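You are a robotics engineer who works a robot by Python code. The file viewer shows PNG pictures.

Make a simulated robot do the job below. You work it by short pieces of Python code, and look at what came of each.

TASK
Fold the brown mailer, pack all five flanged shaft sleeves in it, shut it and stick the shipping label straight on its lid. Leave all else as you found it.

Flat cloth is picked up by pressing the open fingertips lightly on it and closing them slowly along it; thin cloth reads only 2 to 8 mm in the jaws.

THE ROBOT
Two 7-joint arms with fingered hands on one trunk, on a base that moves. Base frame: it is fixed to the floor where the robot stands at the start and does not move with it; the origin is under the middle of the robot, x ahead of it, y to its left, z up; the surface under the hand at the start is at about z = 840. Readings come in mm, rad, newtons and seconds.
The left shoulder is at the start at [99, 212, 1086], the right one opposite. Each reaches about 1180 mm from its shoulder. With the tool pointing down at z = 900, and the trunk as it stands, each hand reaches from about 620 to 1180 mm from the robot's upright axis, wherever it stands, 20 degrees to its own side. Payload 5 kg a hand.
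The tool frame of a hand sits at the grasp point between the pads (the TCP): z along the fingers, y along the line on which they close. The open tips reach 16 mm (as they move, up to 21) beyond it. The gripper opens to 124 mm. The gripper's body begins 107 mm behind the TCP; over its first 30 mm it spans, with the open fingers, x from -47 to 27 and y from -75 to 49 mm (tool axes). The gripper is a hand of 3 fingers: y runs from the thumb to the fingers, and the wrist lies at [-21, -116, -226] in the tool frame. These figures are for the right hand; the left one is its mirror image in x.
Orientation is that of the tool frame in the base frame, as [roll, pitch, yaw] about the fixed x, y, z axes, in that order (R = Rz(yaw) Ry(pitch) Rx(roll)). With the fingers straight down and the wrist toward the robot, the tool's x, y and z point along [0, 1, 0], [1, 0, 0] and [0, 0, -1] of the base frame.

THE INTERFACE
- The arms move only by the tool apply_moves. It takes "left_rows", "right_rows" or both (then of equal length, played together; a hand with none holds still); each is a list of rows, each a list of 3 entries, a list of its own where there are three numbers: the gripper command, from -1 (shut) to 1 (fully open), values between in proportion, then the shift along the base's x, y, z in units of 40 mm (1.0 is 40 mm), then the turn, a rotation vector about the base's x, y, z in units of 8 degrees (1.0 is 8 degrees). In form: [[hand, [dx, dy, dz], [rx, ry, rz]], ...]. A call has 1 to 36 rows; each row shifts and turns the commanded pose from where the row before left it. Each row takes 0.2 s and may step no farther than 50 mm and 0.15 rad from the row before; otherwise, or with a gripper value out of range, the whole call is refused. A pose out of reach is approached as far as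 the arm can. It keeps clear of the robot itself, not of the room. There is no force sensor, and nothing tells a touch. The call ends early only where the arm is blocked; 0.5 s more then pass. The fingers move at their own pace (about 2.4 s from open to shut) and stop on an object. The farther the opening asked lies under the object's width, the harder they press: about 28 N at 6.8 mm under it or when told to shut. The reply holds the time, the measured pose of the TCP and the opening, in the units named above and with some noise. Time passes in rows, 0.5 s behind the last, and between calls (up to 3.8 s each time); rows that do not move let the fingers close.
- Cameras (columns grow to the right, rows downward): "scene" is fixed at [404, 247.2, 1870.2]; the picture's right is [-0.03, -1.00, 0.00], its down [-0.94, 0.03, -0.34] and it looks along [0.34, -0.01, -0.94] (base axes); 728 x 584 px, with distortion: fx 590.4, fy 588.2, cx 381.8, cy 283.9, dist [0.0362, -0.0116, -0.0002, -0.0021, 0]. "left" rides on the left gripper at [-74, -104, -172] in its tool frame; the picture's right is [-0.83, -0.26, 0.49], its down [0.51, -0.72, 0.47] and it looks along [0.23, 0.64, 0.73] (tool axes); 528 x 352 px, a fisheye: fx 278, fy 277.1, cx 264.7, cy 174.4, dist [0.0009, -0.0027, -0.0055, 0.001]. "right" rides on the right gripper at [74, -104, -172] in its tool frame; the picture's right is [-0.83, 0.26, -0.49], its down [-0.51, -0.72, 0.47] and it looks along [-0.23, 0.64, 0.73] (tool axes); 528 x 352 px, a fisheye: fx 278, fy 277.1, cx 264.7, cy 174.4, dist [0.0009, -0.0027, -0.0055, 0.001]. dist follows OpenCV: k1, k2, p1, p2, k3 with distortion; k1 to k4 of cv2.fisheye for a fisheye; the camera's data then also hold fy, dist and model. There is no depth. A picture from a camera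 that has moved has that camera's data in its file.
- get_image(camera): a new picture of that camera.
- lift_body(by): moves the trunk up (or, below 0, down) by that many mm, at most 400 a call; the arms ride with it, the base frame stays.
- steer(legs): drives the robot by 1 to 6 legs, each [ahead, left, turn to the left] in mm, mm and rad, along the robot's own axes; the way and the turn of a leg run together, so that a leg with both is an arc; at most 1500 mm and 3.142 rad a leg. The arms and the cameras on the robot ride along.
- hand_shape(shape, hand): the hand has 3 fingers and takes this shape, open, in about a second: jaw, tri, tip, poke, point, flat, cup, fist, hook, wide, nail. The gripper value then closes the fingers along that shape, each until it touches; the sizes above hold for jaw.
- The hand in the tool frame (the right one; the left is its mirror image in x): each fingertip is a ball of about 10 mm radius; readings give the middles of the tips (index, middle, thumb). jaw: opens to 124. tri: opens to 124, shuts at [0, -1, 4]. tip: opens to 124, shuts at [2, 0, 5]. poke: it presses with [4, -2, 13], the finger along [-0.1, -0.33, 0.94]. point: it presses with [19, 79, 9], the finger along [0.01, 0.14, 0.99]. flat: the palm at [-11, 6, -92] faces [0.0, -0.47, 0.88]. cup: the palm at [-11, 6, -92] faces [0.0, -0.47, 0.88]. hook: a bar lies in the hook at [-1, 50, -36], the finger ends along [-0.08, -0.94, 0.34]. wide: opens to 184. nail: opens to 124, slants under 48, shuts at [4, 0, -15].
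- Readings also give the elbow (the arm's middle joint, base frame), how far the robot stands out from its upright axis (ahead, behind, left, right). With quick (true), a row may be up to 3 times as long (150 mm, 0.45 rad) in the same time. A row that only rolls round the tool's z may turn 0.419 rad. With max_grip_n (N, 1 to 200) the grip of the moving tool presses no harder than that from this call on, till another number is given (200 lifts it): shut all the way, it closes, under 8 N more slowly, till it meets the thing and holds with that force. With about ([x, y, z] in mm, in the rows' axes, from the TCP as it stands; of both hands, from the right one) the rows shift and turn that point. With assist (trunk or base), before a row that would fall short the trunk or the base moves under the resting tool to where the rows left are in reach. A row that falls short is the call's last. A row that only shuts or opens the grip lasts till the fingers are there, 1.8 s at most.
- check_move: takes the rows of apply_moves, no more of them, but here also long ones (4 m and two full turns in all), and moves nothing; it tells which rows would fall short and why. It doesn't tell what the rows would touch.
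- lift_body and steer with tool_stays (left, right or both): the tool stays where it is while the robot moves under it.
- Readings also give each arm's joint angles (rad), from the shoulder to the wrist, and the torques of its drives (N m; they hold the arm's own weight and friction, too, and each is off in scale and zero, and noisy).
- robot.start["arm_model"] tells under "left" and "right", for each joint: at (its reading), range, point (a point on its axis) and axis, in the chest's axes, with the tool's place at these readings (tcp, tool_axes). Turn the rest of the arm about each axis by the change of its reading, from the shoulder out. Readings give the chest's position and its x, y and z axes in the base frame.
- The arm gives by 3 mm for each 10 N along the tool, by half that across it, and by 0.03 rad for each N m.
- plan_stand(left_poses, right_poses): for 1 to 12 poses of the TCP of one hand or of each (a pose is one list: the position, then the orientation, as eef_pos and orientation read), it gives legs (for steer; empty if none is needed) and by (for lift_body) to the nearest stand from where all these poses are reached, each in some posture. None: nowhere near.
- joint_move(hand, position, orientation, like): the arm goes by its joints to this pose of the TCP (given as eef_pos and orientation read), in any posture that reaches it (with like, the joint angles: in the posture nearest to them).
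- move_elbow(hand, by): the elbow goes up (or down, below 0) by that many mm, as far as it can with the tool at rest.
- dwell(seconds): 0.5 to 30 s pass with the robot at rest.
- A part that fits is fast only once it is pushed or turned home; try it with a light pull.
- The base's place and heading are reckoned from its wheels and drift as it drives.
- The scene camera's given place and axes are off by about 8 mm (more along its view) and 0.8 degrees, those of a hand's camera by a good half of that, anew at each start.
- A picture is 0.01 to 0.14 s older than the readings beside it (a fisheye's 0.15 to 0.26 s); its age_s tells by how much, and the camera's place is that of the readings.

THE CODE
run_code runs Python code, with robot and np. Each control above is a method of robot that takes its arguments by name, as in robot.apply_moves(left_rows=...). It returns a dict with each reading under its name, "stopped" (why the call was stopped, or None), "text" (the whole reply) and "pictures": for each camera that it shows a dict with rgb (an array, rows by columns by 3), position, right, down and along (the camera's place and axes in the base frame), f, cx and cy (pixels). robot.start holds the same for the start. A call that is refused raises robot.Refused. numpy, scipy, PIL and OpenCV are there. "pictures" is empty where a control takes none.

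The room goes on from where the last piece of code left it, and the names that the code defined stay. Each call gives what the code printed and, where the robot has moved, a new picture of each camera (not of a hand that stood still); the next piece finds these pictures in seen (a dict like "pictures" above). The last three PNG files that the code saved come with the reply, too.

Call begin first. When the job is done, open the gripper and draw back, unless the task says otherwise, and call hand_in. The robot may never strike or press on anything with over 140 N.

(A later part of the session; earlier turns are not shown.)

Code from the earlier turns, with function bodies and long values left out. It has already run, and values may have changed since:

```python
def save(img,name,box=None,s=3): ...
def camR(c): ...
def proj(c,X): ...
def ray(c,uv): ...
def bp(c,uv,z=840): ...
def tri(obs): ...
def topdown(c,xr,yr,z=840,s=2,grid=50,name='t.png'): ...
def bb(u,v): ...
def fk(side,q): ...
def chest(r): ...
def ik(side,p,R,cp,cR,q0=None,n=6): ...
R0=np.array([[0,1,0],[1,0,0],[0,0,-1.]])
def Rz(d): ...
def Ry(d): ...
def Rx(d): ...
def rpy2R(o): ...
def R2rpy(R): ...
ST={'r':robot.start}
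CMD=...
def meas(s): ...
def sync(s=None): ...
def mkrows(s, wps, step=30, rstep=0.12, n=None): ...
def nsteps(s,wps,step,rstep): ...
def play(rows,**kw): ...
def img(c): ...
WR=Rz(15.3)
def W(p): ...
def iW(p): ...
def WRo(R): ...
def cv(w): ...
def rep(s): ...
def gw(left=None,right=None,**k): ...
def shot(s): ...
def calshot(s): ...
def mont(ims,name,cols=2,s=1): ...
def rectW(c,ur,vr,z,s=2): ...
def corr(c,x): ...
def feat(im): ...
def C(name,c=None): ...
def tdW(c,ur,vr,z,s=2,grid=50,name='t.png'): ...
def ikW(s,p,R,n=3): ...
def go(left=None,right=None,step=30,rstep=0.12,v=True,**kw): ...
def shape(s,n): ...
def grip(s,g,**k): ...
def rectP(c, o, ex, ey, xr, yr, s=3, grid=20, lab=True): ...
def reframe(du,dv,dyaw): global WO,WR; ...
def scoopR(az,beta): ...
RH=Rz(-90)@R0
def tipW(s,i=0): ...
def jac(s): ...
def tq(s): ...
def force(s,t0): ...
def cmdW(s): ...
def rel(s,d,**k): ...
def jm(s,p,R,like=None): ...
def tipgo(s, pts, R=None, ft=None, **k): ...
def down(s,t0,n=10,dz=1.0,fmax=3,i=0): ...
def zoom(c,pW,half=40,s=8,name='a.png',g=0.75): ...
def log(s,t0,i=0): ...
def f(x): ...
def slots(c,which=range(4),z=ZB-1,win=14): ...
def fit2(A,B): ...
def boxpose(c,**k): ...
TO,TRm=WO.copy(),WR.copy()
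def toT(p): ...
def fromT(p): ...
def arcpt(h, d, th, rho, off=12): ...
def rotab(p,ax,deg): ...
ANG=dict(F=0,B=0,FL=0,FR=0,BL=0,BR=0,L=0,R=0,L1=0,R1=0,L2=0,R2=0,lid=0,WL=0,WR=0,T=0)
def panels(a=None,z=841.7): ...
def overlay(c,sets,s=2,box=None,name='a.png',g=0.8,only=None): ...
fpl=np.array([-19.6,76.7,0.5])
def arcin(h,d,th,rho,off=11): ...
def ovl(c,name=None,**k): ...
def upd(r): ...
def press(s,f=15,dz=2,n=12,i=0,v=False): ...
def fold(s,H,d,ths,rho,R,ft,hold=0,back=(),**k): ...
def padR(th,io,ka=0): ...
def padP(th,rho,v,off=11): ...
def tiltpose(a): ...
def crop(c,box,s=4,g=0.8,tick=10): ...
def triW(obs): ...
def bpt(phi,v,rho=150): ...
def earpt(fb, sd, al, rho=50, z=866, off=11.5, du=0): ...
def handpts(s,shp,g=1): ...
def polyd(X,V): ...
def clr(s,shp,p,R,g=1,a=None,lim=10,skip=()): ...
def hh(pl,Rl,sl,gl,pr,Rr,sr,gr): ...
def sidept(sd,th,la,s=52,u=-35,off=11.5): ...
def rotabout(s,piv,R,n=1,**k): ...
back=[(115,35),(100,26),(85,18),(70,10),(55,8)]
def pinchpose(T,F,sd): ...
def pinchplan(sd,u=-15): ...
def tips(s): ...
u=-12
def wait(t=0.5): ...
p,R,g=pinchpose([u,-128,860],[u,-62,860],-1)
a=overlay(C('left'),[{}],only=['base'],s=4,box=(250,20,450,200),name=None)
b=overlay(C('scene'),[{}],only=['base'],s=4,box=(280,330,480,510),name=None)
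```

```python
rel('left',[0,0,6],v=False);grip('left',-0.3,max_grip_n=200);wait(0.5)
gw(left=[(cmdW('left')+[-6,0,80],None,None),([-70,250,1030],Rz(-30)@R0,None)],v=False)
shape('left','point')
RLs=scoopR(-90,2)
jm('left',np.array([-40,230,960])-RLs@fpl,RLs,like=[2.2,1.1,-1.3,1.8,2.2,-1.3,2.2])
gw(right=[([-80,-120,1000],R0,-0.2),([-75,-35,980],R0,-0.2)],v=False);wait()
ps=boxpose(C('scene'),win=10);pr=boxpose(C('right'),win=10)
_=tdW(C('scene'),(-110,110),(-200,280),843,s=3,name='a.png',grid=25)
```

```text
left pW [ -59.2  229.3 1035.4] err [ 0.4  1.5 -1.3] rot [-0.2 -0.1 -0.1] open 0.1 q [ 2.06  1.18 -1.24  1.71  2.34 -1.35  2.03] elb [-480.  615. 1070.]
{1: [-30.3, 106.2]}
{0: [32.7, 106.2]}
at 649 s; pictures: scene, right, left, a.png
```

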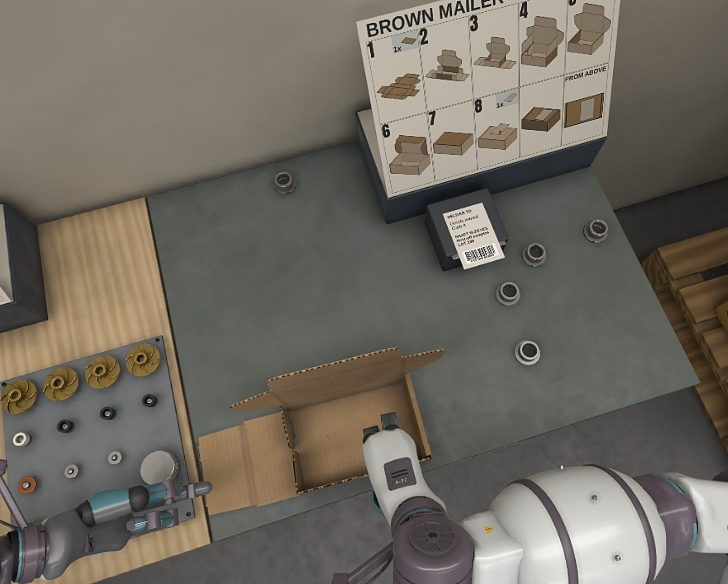

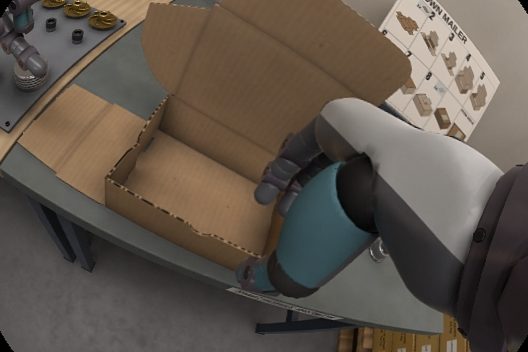

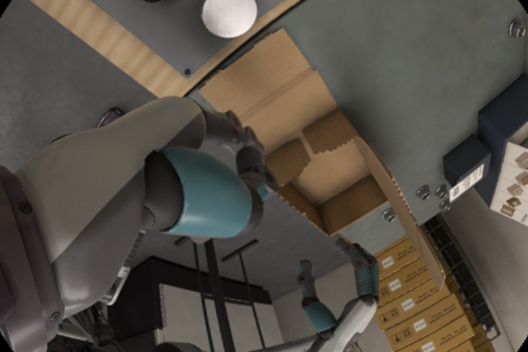

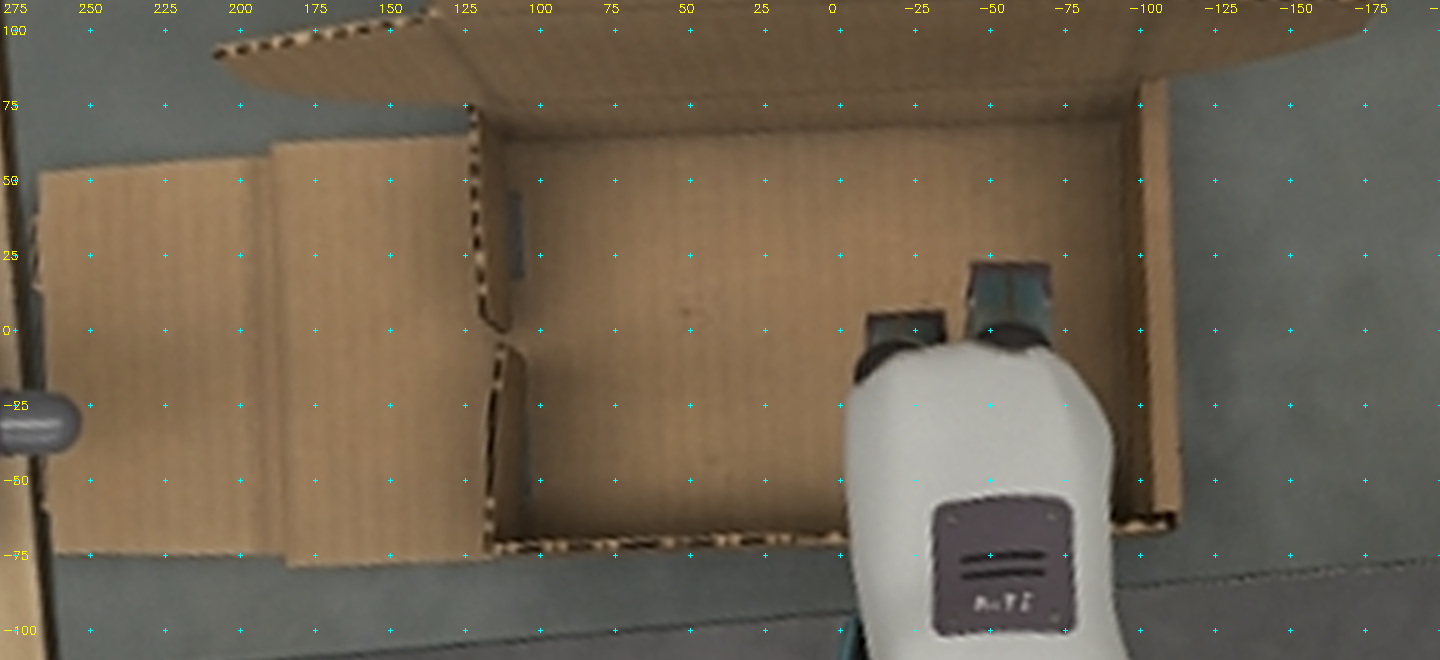

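```python
reframe(-0.6,5,2.3)
print('box in table frame',toT([0,0,0]),np.degrees(np.arctan2((TRm.T@WR)[1,0],(TRm.T@WR)[0,0])))
gw(right=[([-69,-28,940],R0,None),([-69,-28,886],R0,None)],step=15,v=False)
grip('right',-1,max_grip_n=25);wait(0.5);print(ST['r']['right_fingertips'])
rel('right',[0,0,3],v=False)
reframe(45,-70,3.0)
gw(right=[([-69,-28,889],R0,None)],step=8,v=False);gw(right=[([-69,-28,886],R0,None)],v=False);wait()
ps=boxpose(C('scene'),win=10);pr=boxpose(C('right'),win=10)
_=tdW(C('scene'),(-110,110),(-200,280),843,s=3,name='a.png',grid=25)
```

```text
box in table frame [-112.43971338   -7.66776374    0.        ] -3.3918834586243394
[[15.4, 5.7, 4.7], [-16.4, 8.3, 3.3], [2.8, -10.3, 3.8]]
{}
{}
at 658 s; pictures: scene, right, a.png
```

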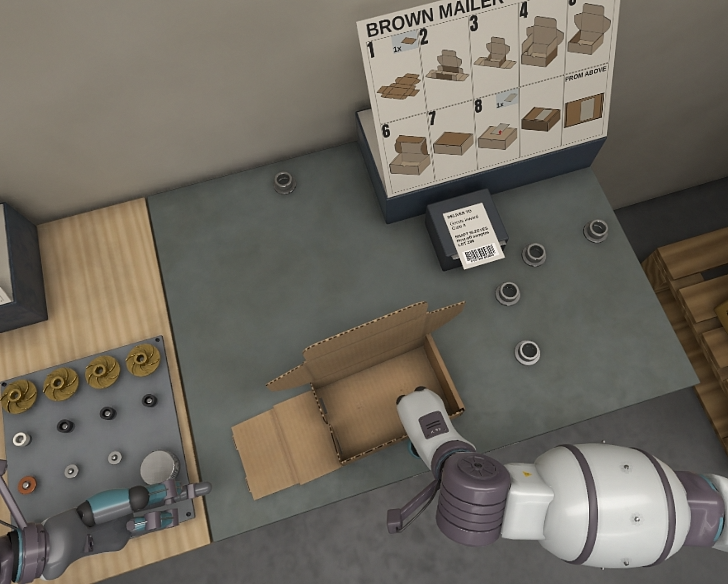

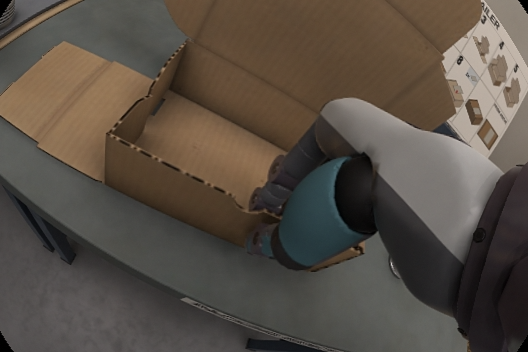

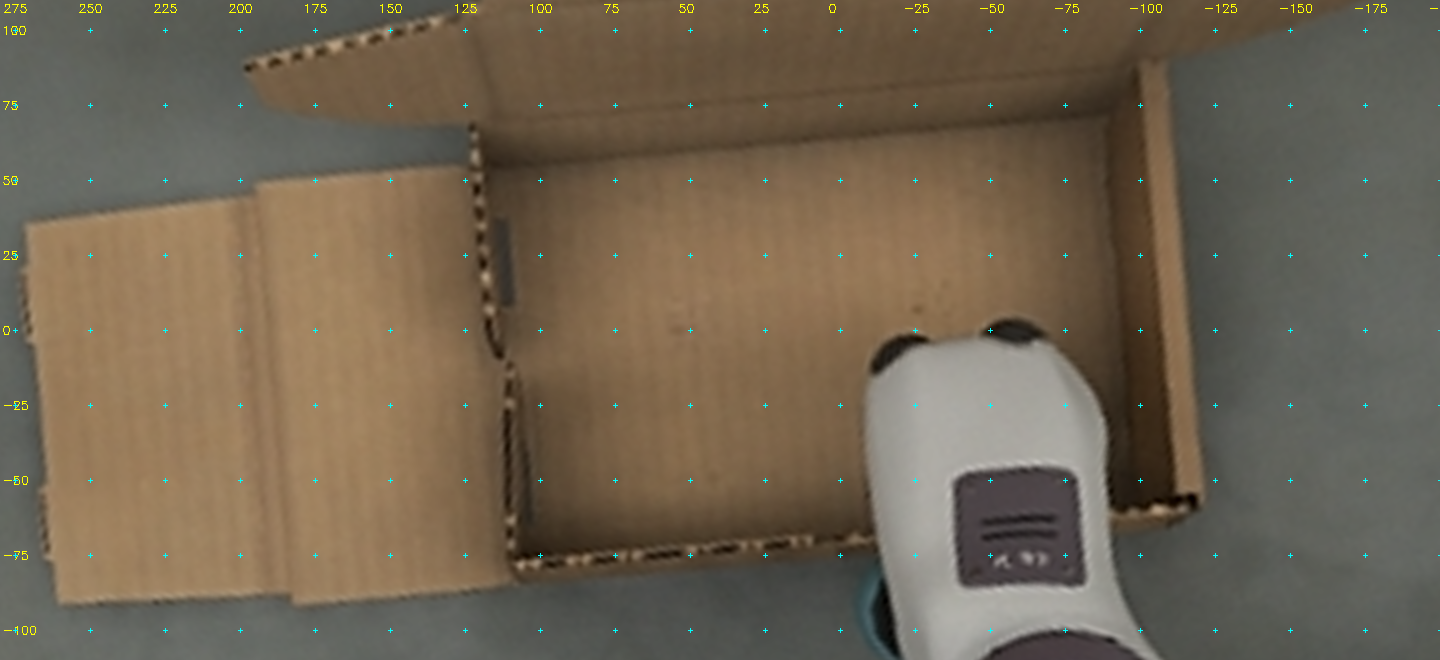

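```python
rel('right',[0,0,2],v=False)
rotabout('right',[-6.2,7,842],Rz(-4.7),n=3);rel('right',[6.2,-7,0],v=False,step=4);rel('right',[0,0,-2],v=False);wait()
a=tdW(C('scene'),(-100,100),(-140,280),843,s=2,name=None,grid=25);b=tdW(C('right'),(-100,100),(-140,280),843,s=2,name=None,grid=25);mont([a,b],'a.png')
_=overlay(C('right'),[{'F':90}],s=2,box=(0,0,400,300),name='b.png')
```

```text
at 661 s; pictures: scene, right, a.png, b.png
```

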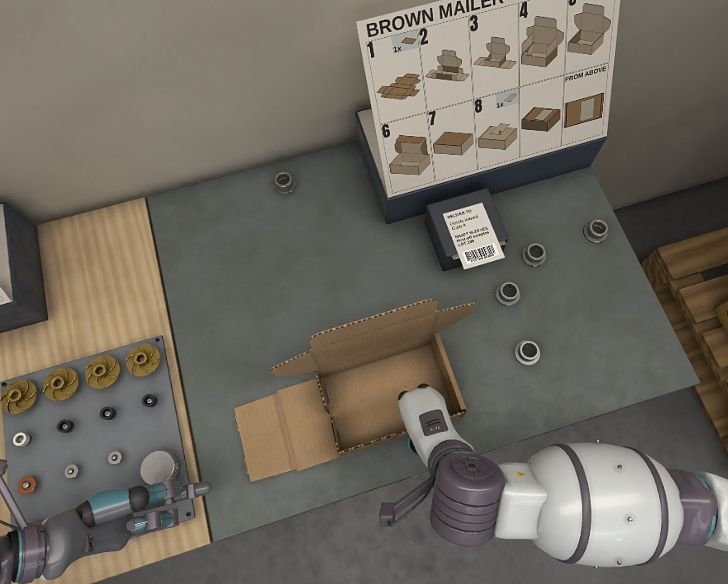

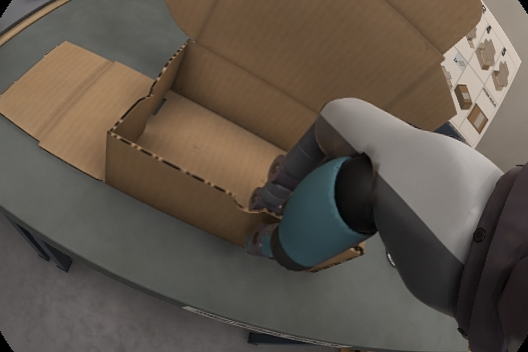

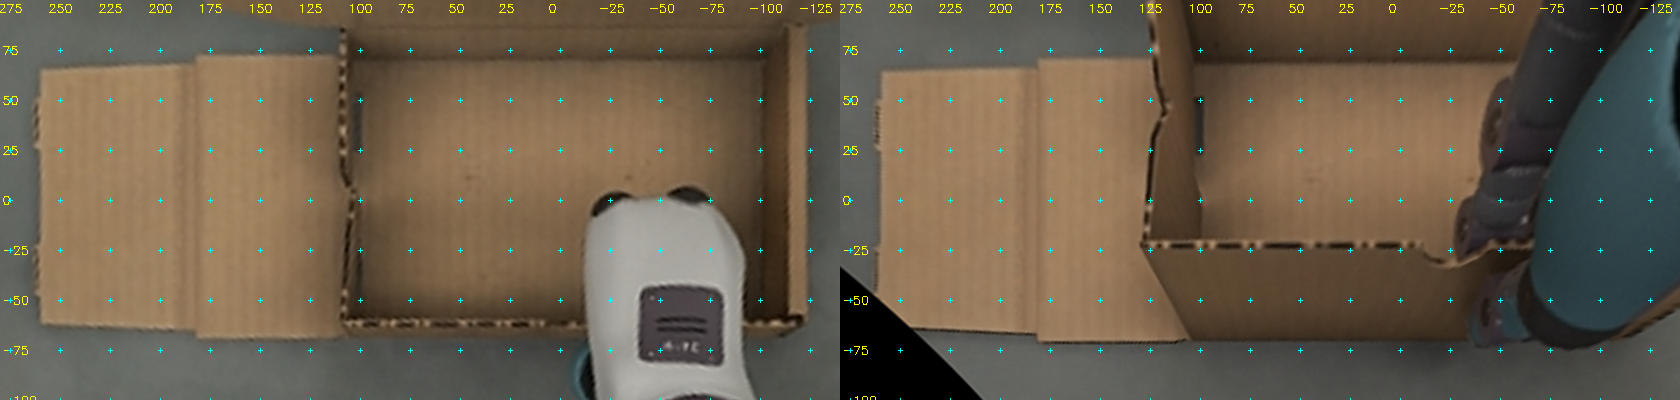

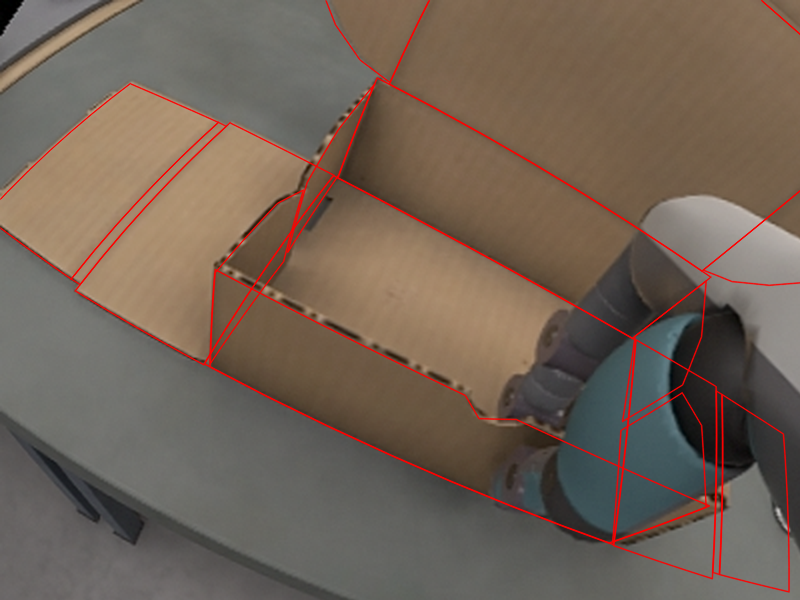

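```python
reframe(0.5,0,0);ANG.update(F=90,B=91,R=90,R1=90,R2=90,FR=90,BR=90)
PGr=cmdW('right').copy();RGr=WR.T@CMD['right']['R'];print(PGr)
TR0=press('right',12,dz=1.5,n=8)
tipgo('left',[[-20,215,980],bpt(112,195),bpt(110,146)],RLs,fpl,v=False)
tipgo('left',[bpt(p,146) for p in [104,98,92,86,81]],RLs,fpl,v=False);wait(2)
tipgo('left',[bpt(p,146) for p in [90,100,112]]+[bpt(115,200)],RLs,fpl,v=False);wait(1)
a=overlay(C('scene'),[{'B':83,'WL':0},{'B':87,'WL':0},{'B':91,'WL':0}],only=['T','WL','BL'],s=4,box=(240,270,480,450))
```

```text
[-65.95667569 -29.7365702  886.        ]
press right [-66.  -29.7 877.5] [-57.5 -17.4 880.1] [ 0.4 -0.3 14.7]
at 673 s; pictures: scene, left, a.png
```

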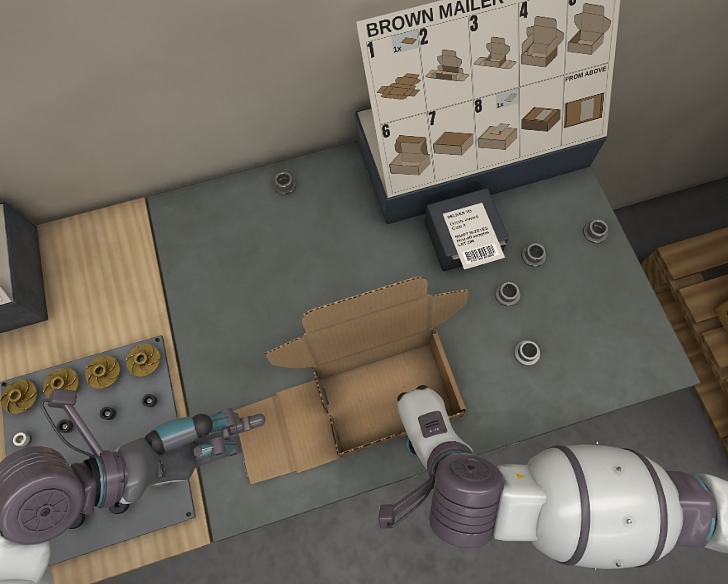

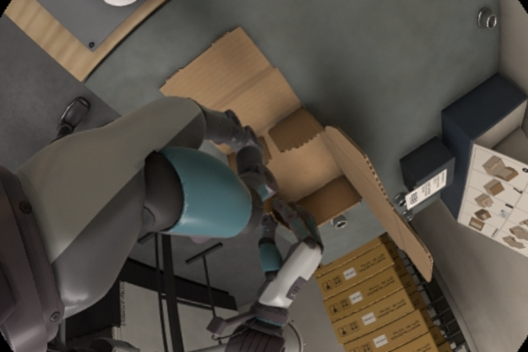

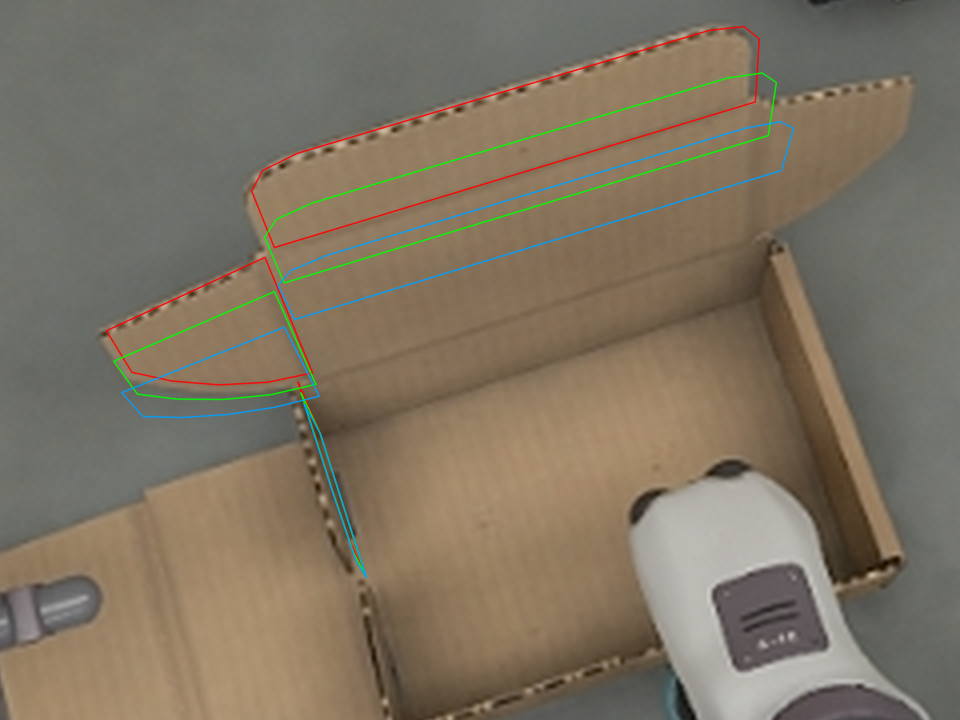

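```python
ANG.update(B=89,lid=-8,WL=0)
tipgo('left',[[-35,285,930],[-35,288,856]],RLs,fpl,v=False,step=25)
PG=PGr;PIV=np.array([70,0,840.])
def tiltpose(a):return (PIV+Ry(a)@(PG-PIV),Ry(a)@RGr,None)
gw(right=[tiltpose(0)],v=False)
gw(right=[tiltpose(a) for a in [4,8,12,16,20]],v=False)
c1=C('right')
tipgo('left',[[-35,260,854],[-35,238,854]],RLs,fpl,v=False,step=12)
gw(right=[tiltpose(a) for a in [16,12,8,4,0]],v=False)
TR0=press('right',12,dz=1.5,n=8)
print(tipW('left'))
mont([overlay(C('right'),[{'L':9}],s=2,box=(0,0,350,280),name=None),overlay(C('scene'),[{'L':9}],s=2,box=(180,250,530,530),name=None)],'a.png')
```

```text
press right [-66.  -29.7 876. ] [-59.6 -24.  878.2] [ 1.7  3.7 15.4]
[-35.71914425 238.11499136 852.85581965]
at 685 s; pictures: scene, left, a.png
```

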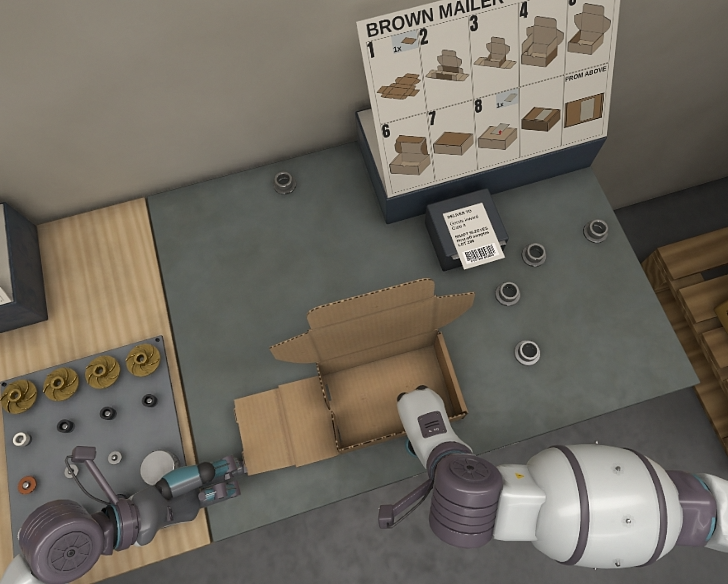

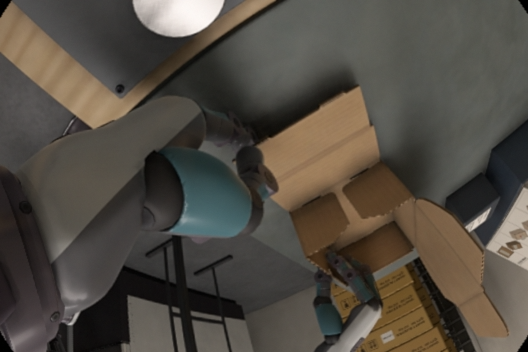

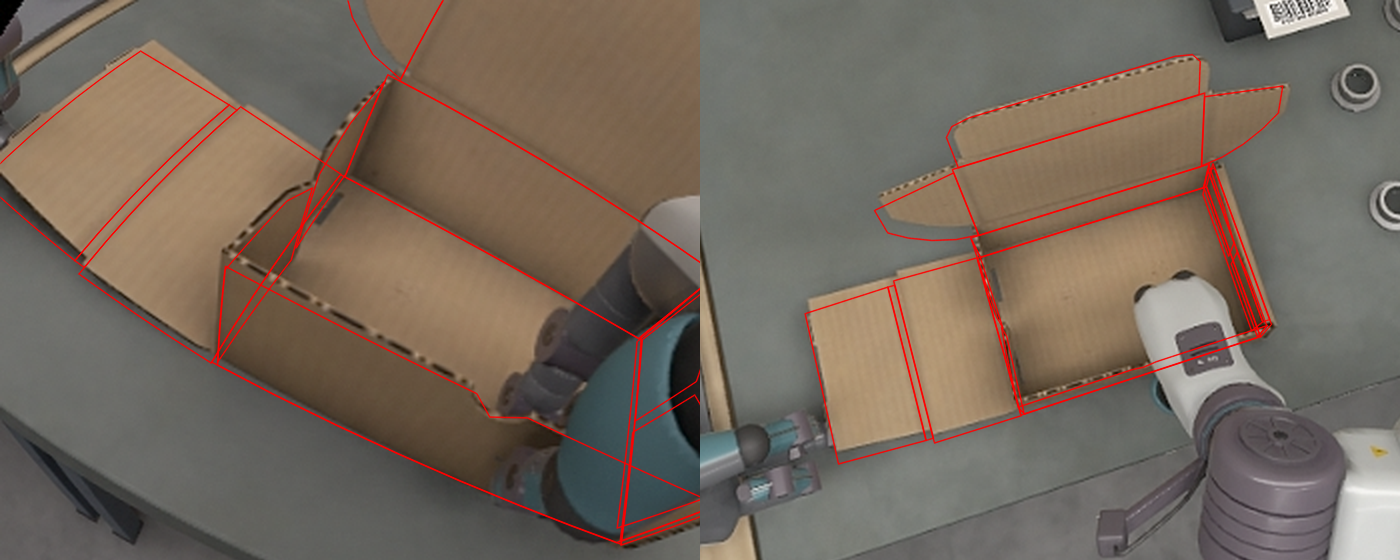

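```python
reframe(2,-1.5,-1.7)
rotabout('right',[-70,0,842],Ry(-3),n=1)
path=[(9,6),(15,9),(22,12),(30,15),(38,18),(46,20),(54,21),(60,22),(66,22),(73,23),(80,24),(87,26),(90,36),(90,48)]
tipgo('left',[sidept(1,*a,u=-35) for a in path],RLs,fpl,v=False);wait();print(tipW('left'))
A={'L':90,'L1':24,'L2':24}
mont([overlay(C('right'),[A],s=3,box=(60,0,300,240),name=None),overlay(C('scene'),[A],s=3,box=(260,260,500,500),name=None)],'a.png')
```

```text
[-36.23102195  73.69177833 965.050005  ]
at 689 s; pictures: scene, right, left, a.png
```

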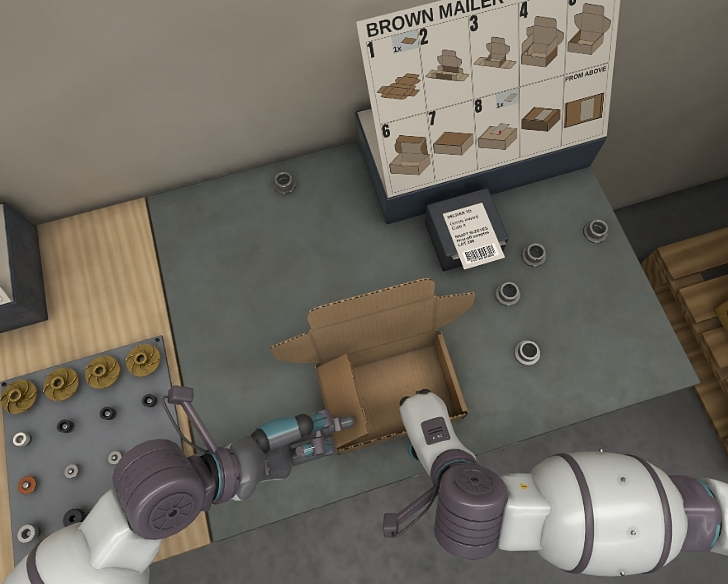

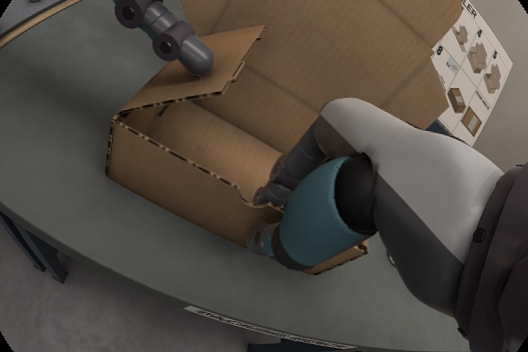

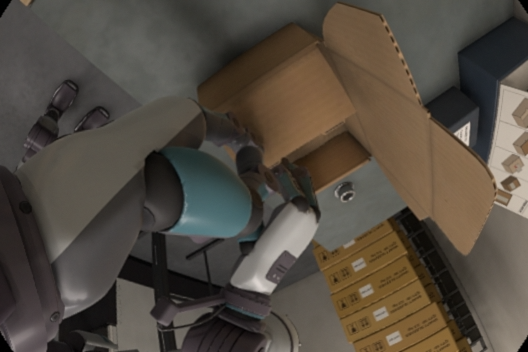

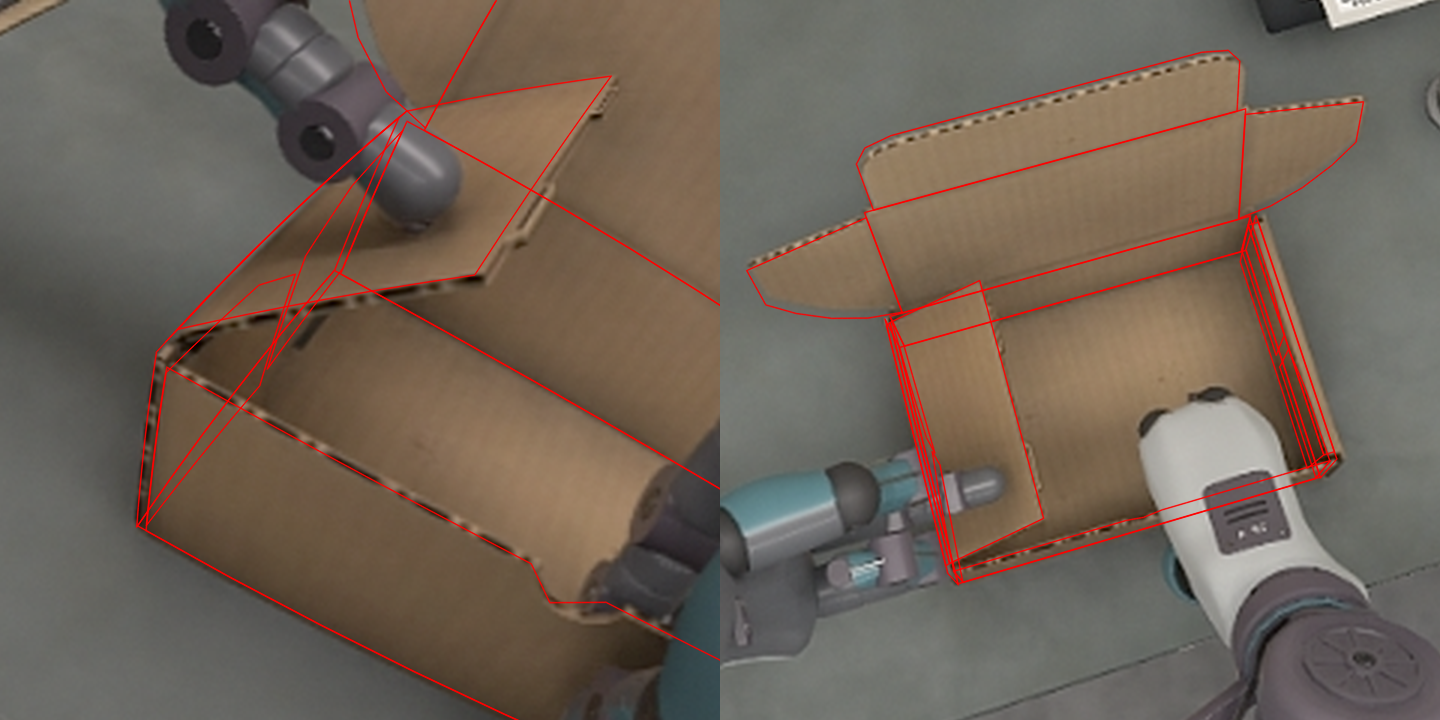

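```python
plan=[(60,5),(72,10),(84,16),(96,22),(108,30),(120,37),(130,43)]
R=scoopR(-90,43);print(hh(sidept(1,90,130,u=-28,s=50)-R@fpl,R,'point',1,cmdW('right'),WR.T@CMD['right']['R'],'jaw',-1))
gw(left=[(sidept(1,90,la,u=-28,s=50)-scoopR(-90,be)@fpl,scoopR(-90,be),None) for la,be in plan],v=False);wait(1);print(tipW('left'),sidept(1,90,130,u=-28,s=50))
c1=C('right');wait(24)
gw(left=[(sidept(1,90,la,u=-28,s=50,off=14)-scoopR(-90,be)@fpl,scoopR(-90,be),None) for la,be in back],v=False)
tipgo('left',[[-35,150,1000],[-50,240,990]],scoopR(-90,8),fpl,v=False)
gw(left=([-70,270,1060],None,None),v=False)
jm('left',[-50,240,1020],RH,like=[2.1,0.93,-1.1,1.65,2.0,-1.52,-0.8]);shape('left','jaw');wait(1)
mont([overlay(c1,[{'L':90,'L1':65,'L2':65}],s=3,box=(60,0,300,240),name=None),overlay(C('right'),[{'L':66,'L1':52,'L2':52}],s=3,box=(60,0,300,240),name=None)],'a.png')
```

```text
(29, 'thumb', 'index')
[-29.55421053  55.93611636 894.6212759 ] [-28.          56.36787361 895.40584018]
left pW [ -48.6  239.8 1019.3] err [ 1.4 -0.2 -0.7] rot [0.1 0.  0.1] open 119.2 q [ 2.14  0.83 -1.15  1.57  1.99 -1.49 -0.75] elb [-355.  607. 1082.]
at 729 s; pictures: scene, left, a.png
```

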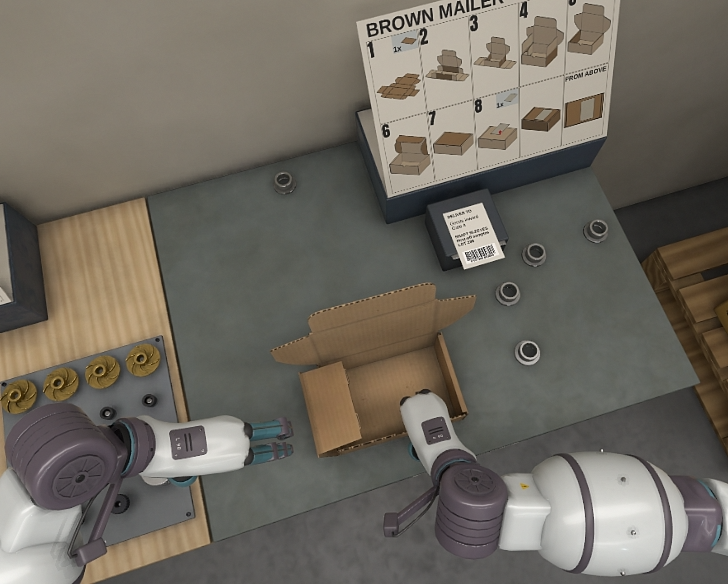

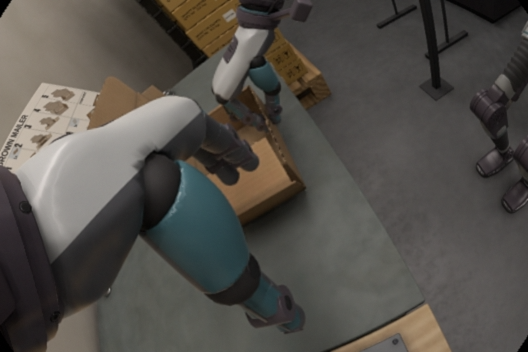

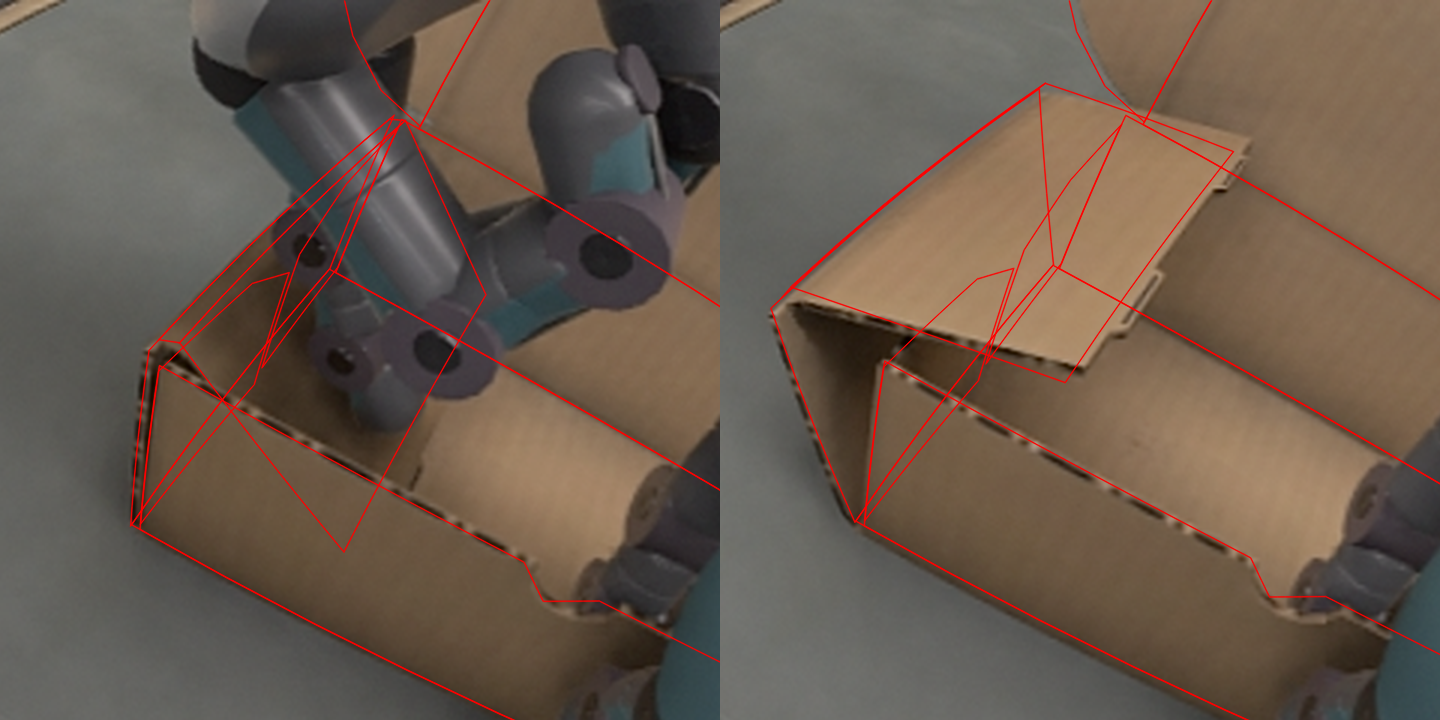

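```python
PP=pinchplan(1)
print(min(hh(p,R,'jaw',g,cmdW('right'),WR.T@CMD['right']['R'],'jaw',-1)[0] for p,R,g in PP),ikW('left',PP[0][0],PP[0][1]))
p,R,g=PP[0]
gw(left=[(p+[0,50,60],R,g),(p+[0,10,20],R,g)],v=False,max_grip_n=200);wait(0.5)
gw(left=[PP[0]],v=False)
for k in range(1,5):gw(left=[PP[k]],v=False,step=5)
wait(0.5);print(tips('left'));c1=C('right')
gw(left=PP[5:8],v=False);gw(left=PP[8:12],v=False);wait(1);print(tips('left'))
u=-12
gw(left=[pinchpose([u,121,880],[u,70,880],1)],v=False);wait(0.7)
gw(left=[pinchpose([u,121,857],[u,68,857],1)],v=False,step=8);wait();print(tips('left'))
for w,zf in [(74,857),(79,857.5),(84,858),(90,859),(97,859)]:
    p,R,g=pinchpose([u,119,857],[u,min(w,89),zf],1);g=(119-w-20.5)/61.5-1
    gw(left=[(p,R,g)],v=False);wait(1);print(w,tips('left'))
ANG.update(L=90,L1=90,L2=90,FL=90,BL=90)
mont([overlay(c1,[{'L1':52,'L2':52}],s=3,box=(60,0,300,240),name=None),overlay(C('right'),[{}],s=3,box=(60,0,300,240),name=None)],'a.png')
```

```text
48 (np.float64(0.0), array([ 1.74,  0.69, -0.94,  1.53,  2.14, -1.1 , -0.99]), array([[-347.,  562.,  934.],
       [   6.,  321., 1049.]]))
(49.6, [[-22.9, 64.1, 918.2], [0.3, 60.8, 919.4], [-14.9, 120.4, 879.7]])
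(26.1, [[-23.4, 78.4, 882.3], [1.8, 77.4, 882.9], [-15.2, 119.5, 881.7]])
(31.9, [[-20.9, 73.6, 857.5], [3.6, 73.4, 858.8], [-12.3, 121.2, 860.5]])
74 (26.2, [[-19.8, 74.8, 857.6], [5.0, 73.0, 858.1], [-10.9, 117.8, 858.9]])
79 (20.5, [[-21.7, 80.5, 858.1], [3.1, 78.5, 857.6], [-12.8, 118.3, 857.7]])
84 (16.7, [[-21.6, 87.1, 857.6], [3.8, 87.3, 857.6], [-12.1, 119.3, 858.3]])
90 (13.0, [[-19.7, 91.4, 858.4], [3.4, 89.6, 860.0], [-11.7, 116.7, 857.7]])
97 (11.2, [[-18.4, 92.6, 859.0], [4.4, 92.1, 859.0], [-11.4, 115.4, 857.8]])
at 753 s; pictures: scene, left, a.png
```

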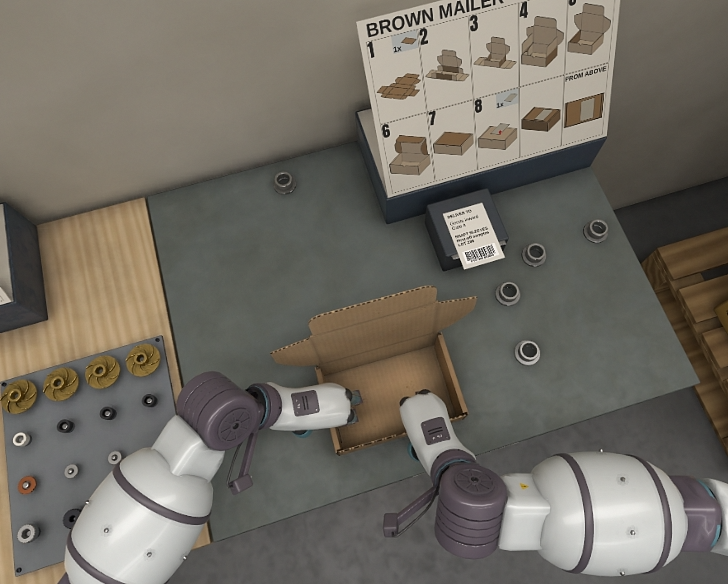

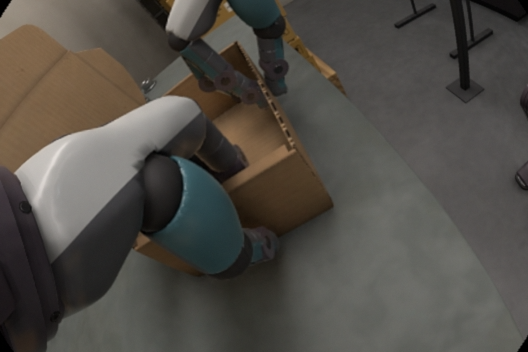

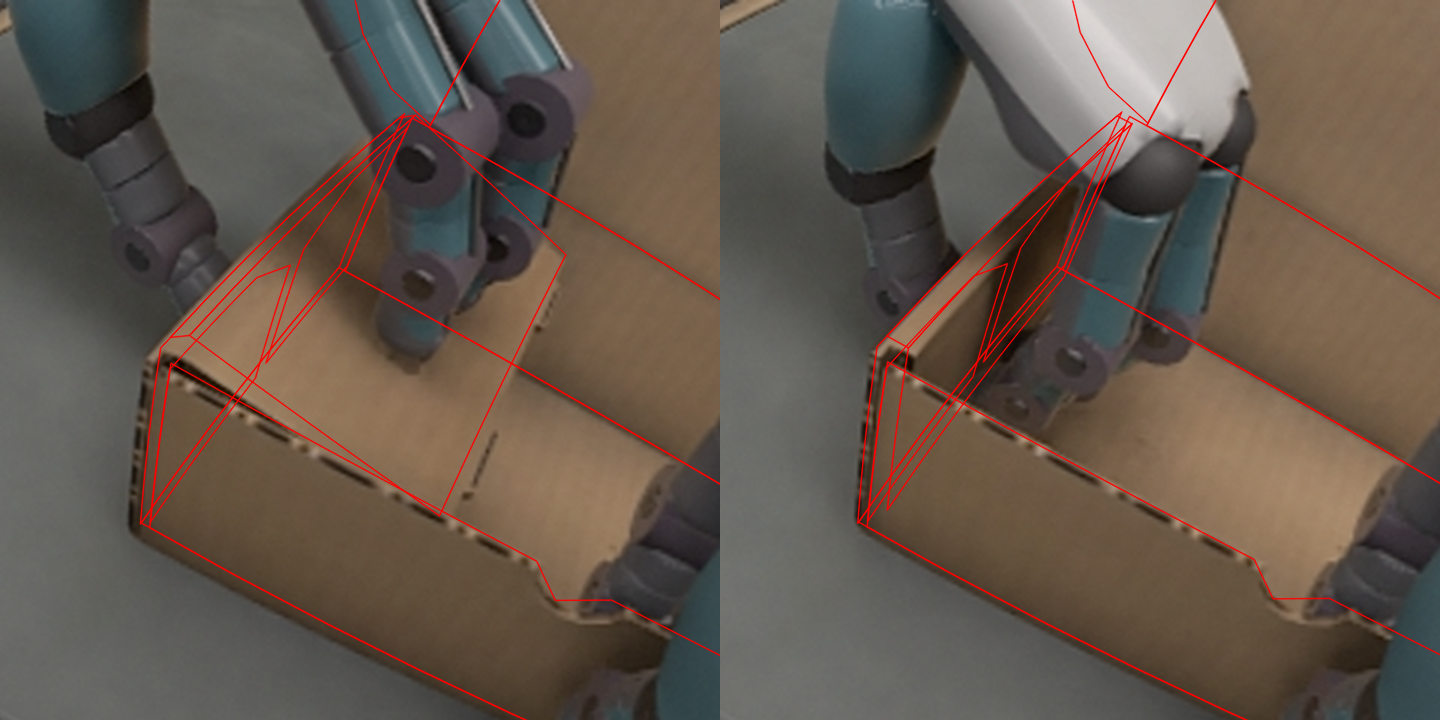

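```python
grip('left',-1);wait(20);print(tips('left'))
p,R,g=pinchpose([u,128,860],[u,62,860],1)
gw(left=[(p,R,g)],v=False);wait(1)
gw(left=[(p+[0,0,90],R,g),([-50,220,1000],R,g)],v=False,step=15)
rel('right',[0,0,8],v=False);grip('right',-0.3,max_grip_n=200);wait(0.5)
gw(right=[(cmdW('right')+[-4,0,80],None,None),([-40,-200,1000],Rz(30)@R0,None)],left=[(None,None,None),([-40,200,1000],Rz(-30)@R0,None)],v=False);wait(2)
mont([overlay(C('right'),[{}],s=2,box=(0,0,330,300),name=None,only=['base']),overlay(C('left'),[{}],s=2,box=(198,0,528,300),name=None,only=['base'])],'a.png')
```

```text
(10.8, [[-18.3, 92.3, 859.2], [4.5, 91.9, 859.3], [-11.4, 115.1, 858.0]])
at 787 s; pictures: scene, right, left, a.png
```

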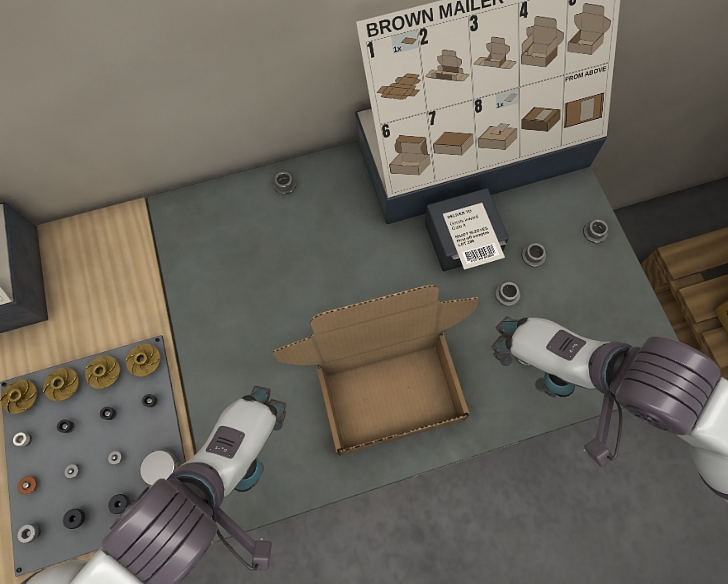

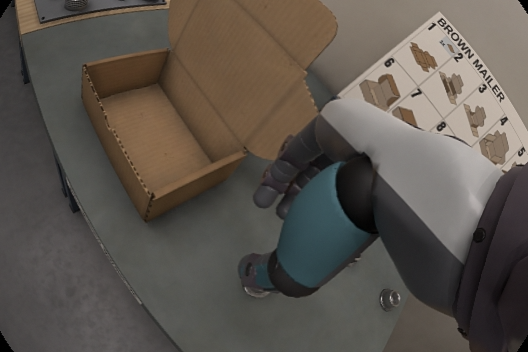

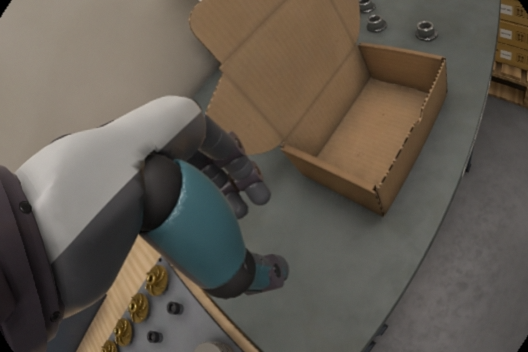

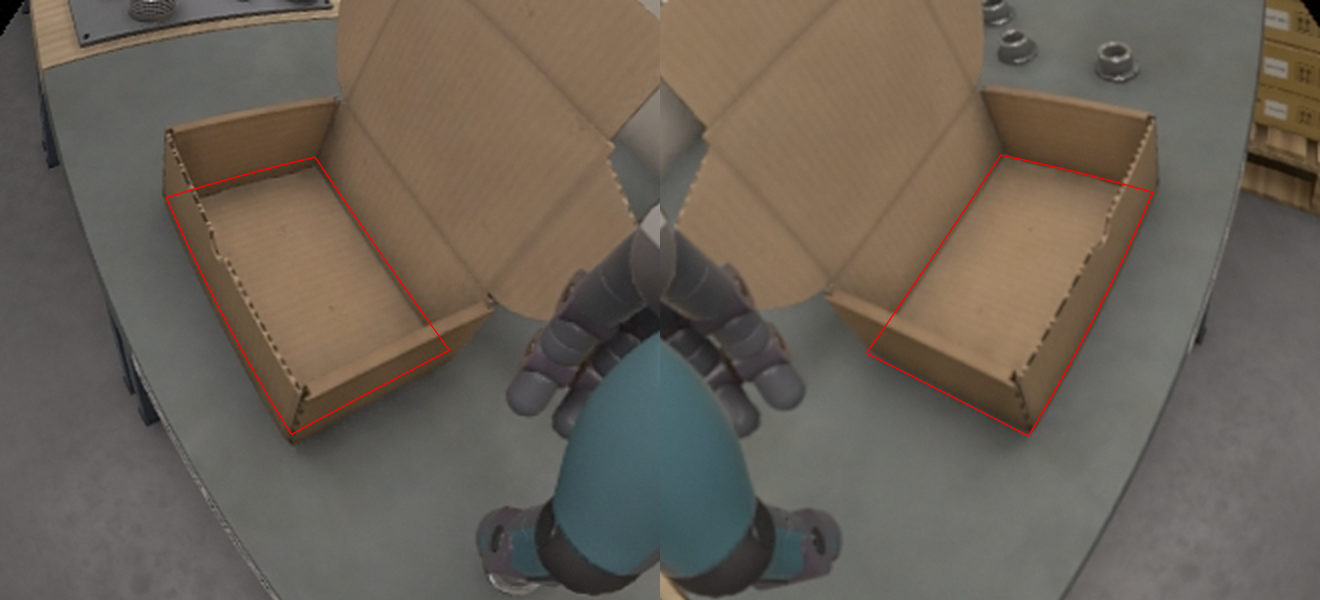

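```python
gw(right=([-30,10,945],Rz(45)@Ry(15)@R0,None),left=([-60,280,1000],None,None),v=False);wait()
cR_=C('right')
a=rectP(cR_,W([0,100,843]),WR@np.array([1,0,0.]),[0,0,-1],(-80,80),(-85,25),s=5,grid=10)
gw(right=([-60,-280,1000],Rz(30)@R0,None),left=([-30,-10,945],Rz(-45)@Ry(15)@R0,None),v=False);wait()
cL=C('left')
b=rectP(cL,W([0,-100,843]),WR@np.array([1,0,0.]),[0,0,-1],(-80,80),(-85,25),s=5,grid=10)
g=lambda im:(255*(im/255.)**0.7).astype(np.uint8)
mont([g(a),g(b)],'a.png')
```

```text
at 794 s; pictures: scene, right, left, a.png
```

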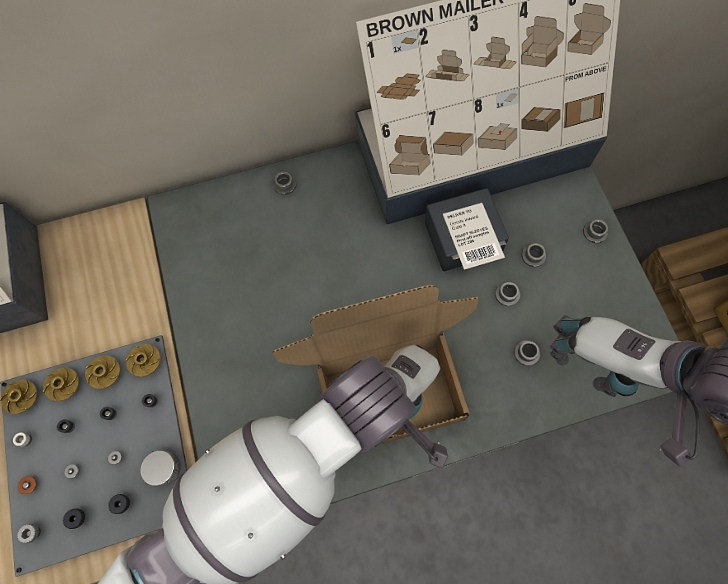

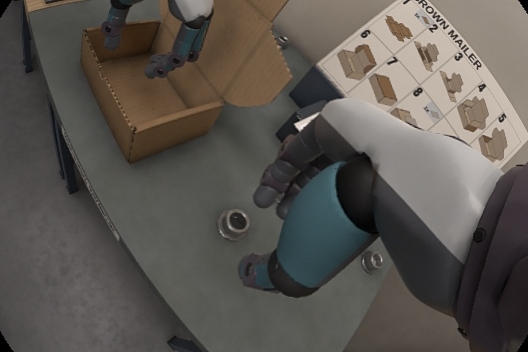

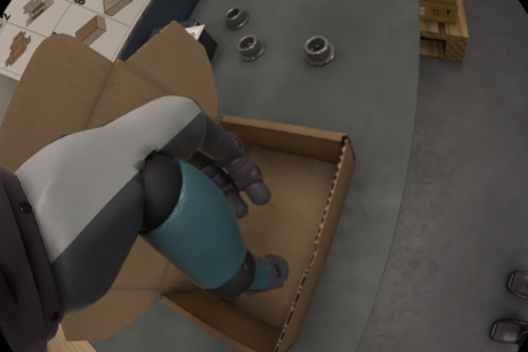

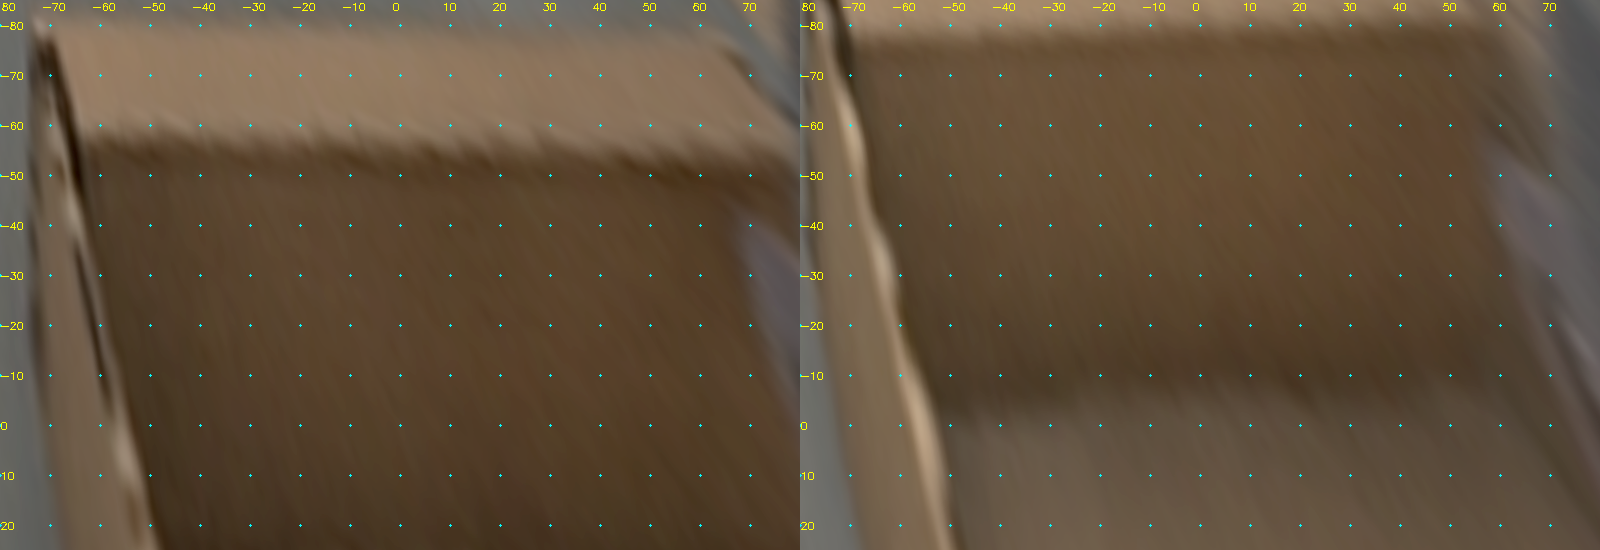

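```python
gw(left=([-60,260,1000],Rz(-30)@R0,None),v=False);wait()
a=tdW(cR_,(-80,80),(20,160),843,s=4,name=None,grid=20);b=tdW(cL,(-80,80),(-160,-20),843,s=4,name=None,grid=20)
mont([g(a),g(b)],'a.png')
_=tdW(C('scene'),(-90,90),(-140,140),843,s=5,name='b.png',grid=20)
```

```text
at 797 s; pictures: scene, left, a.png, b.png
```

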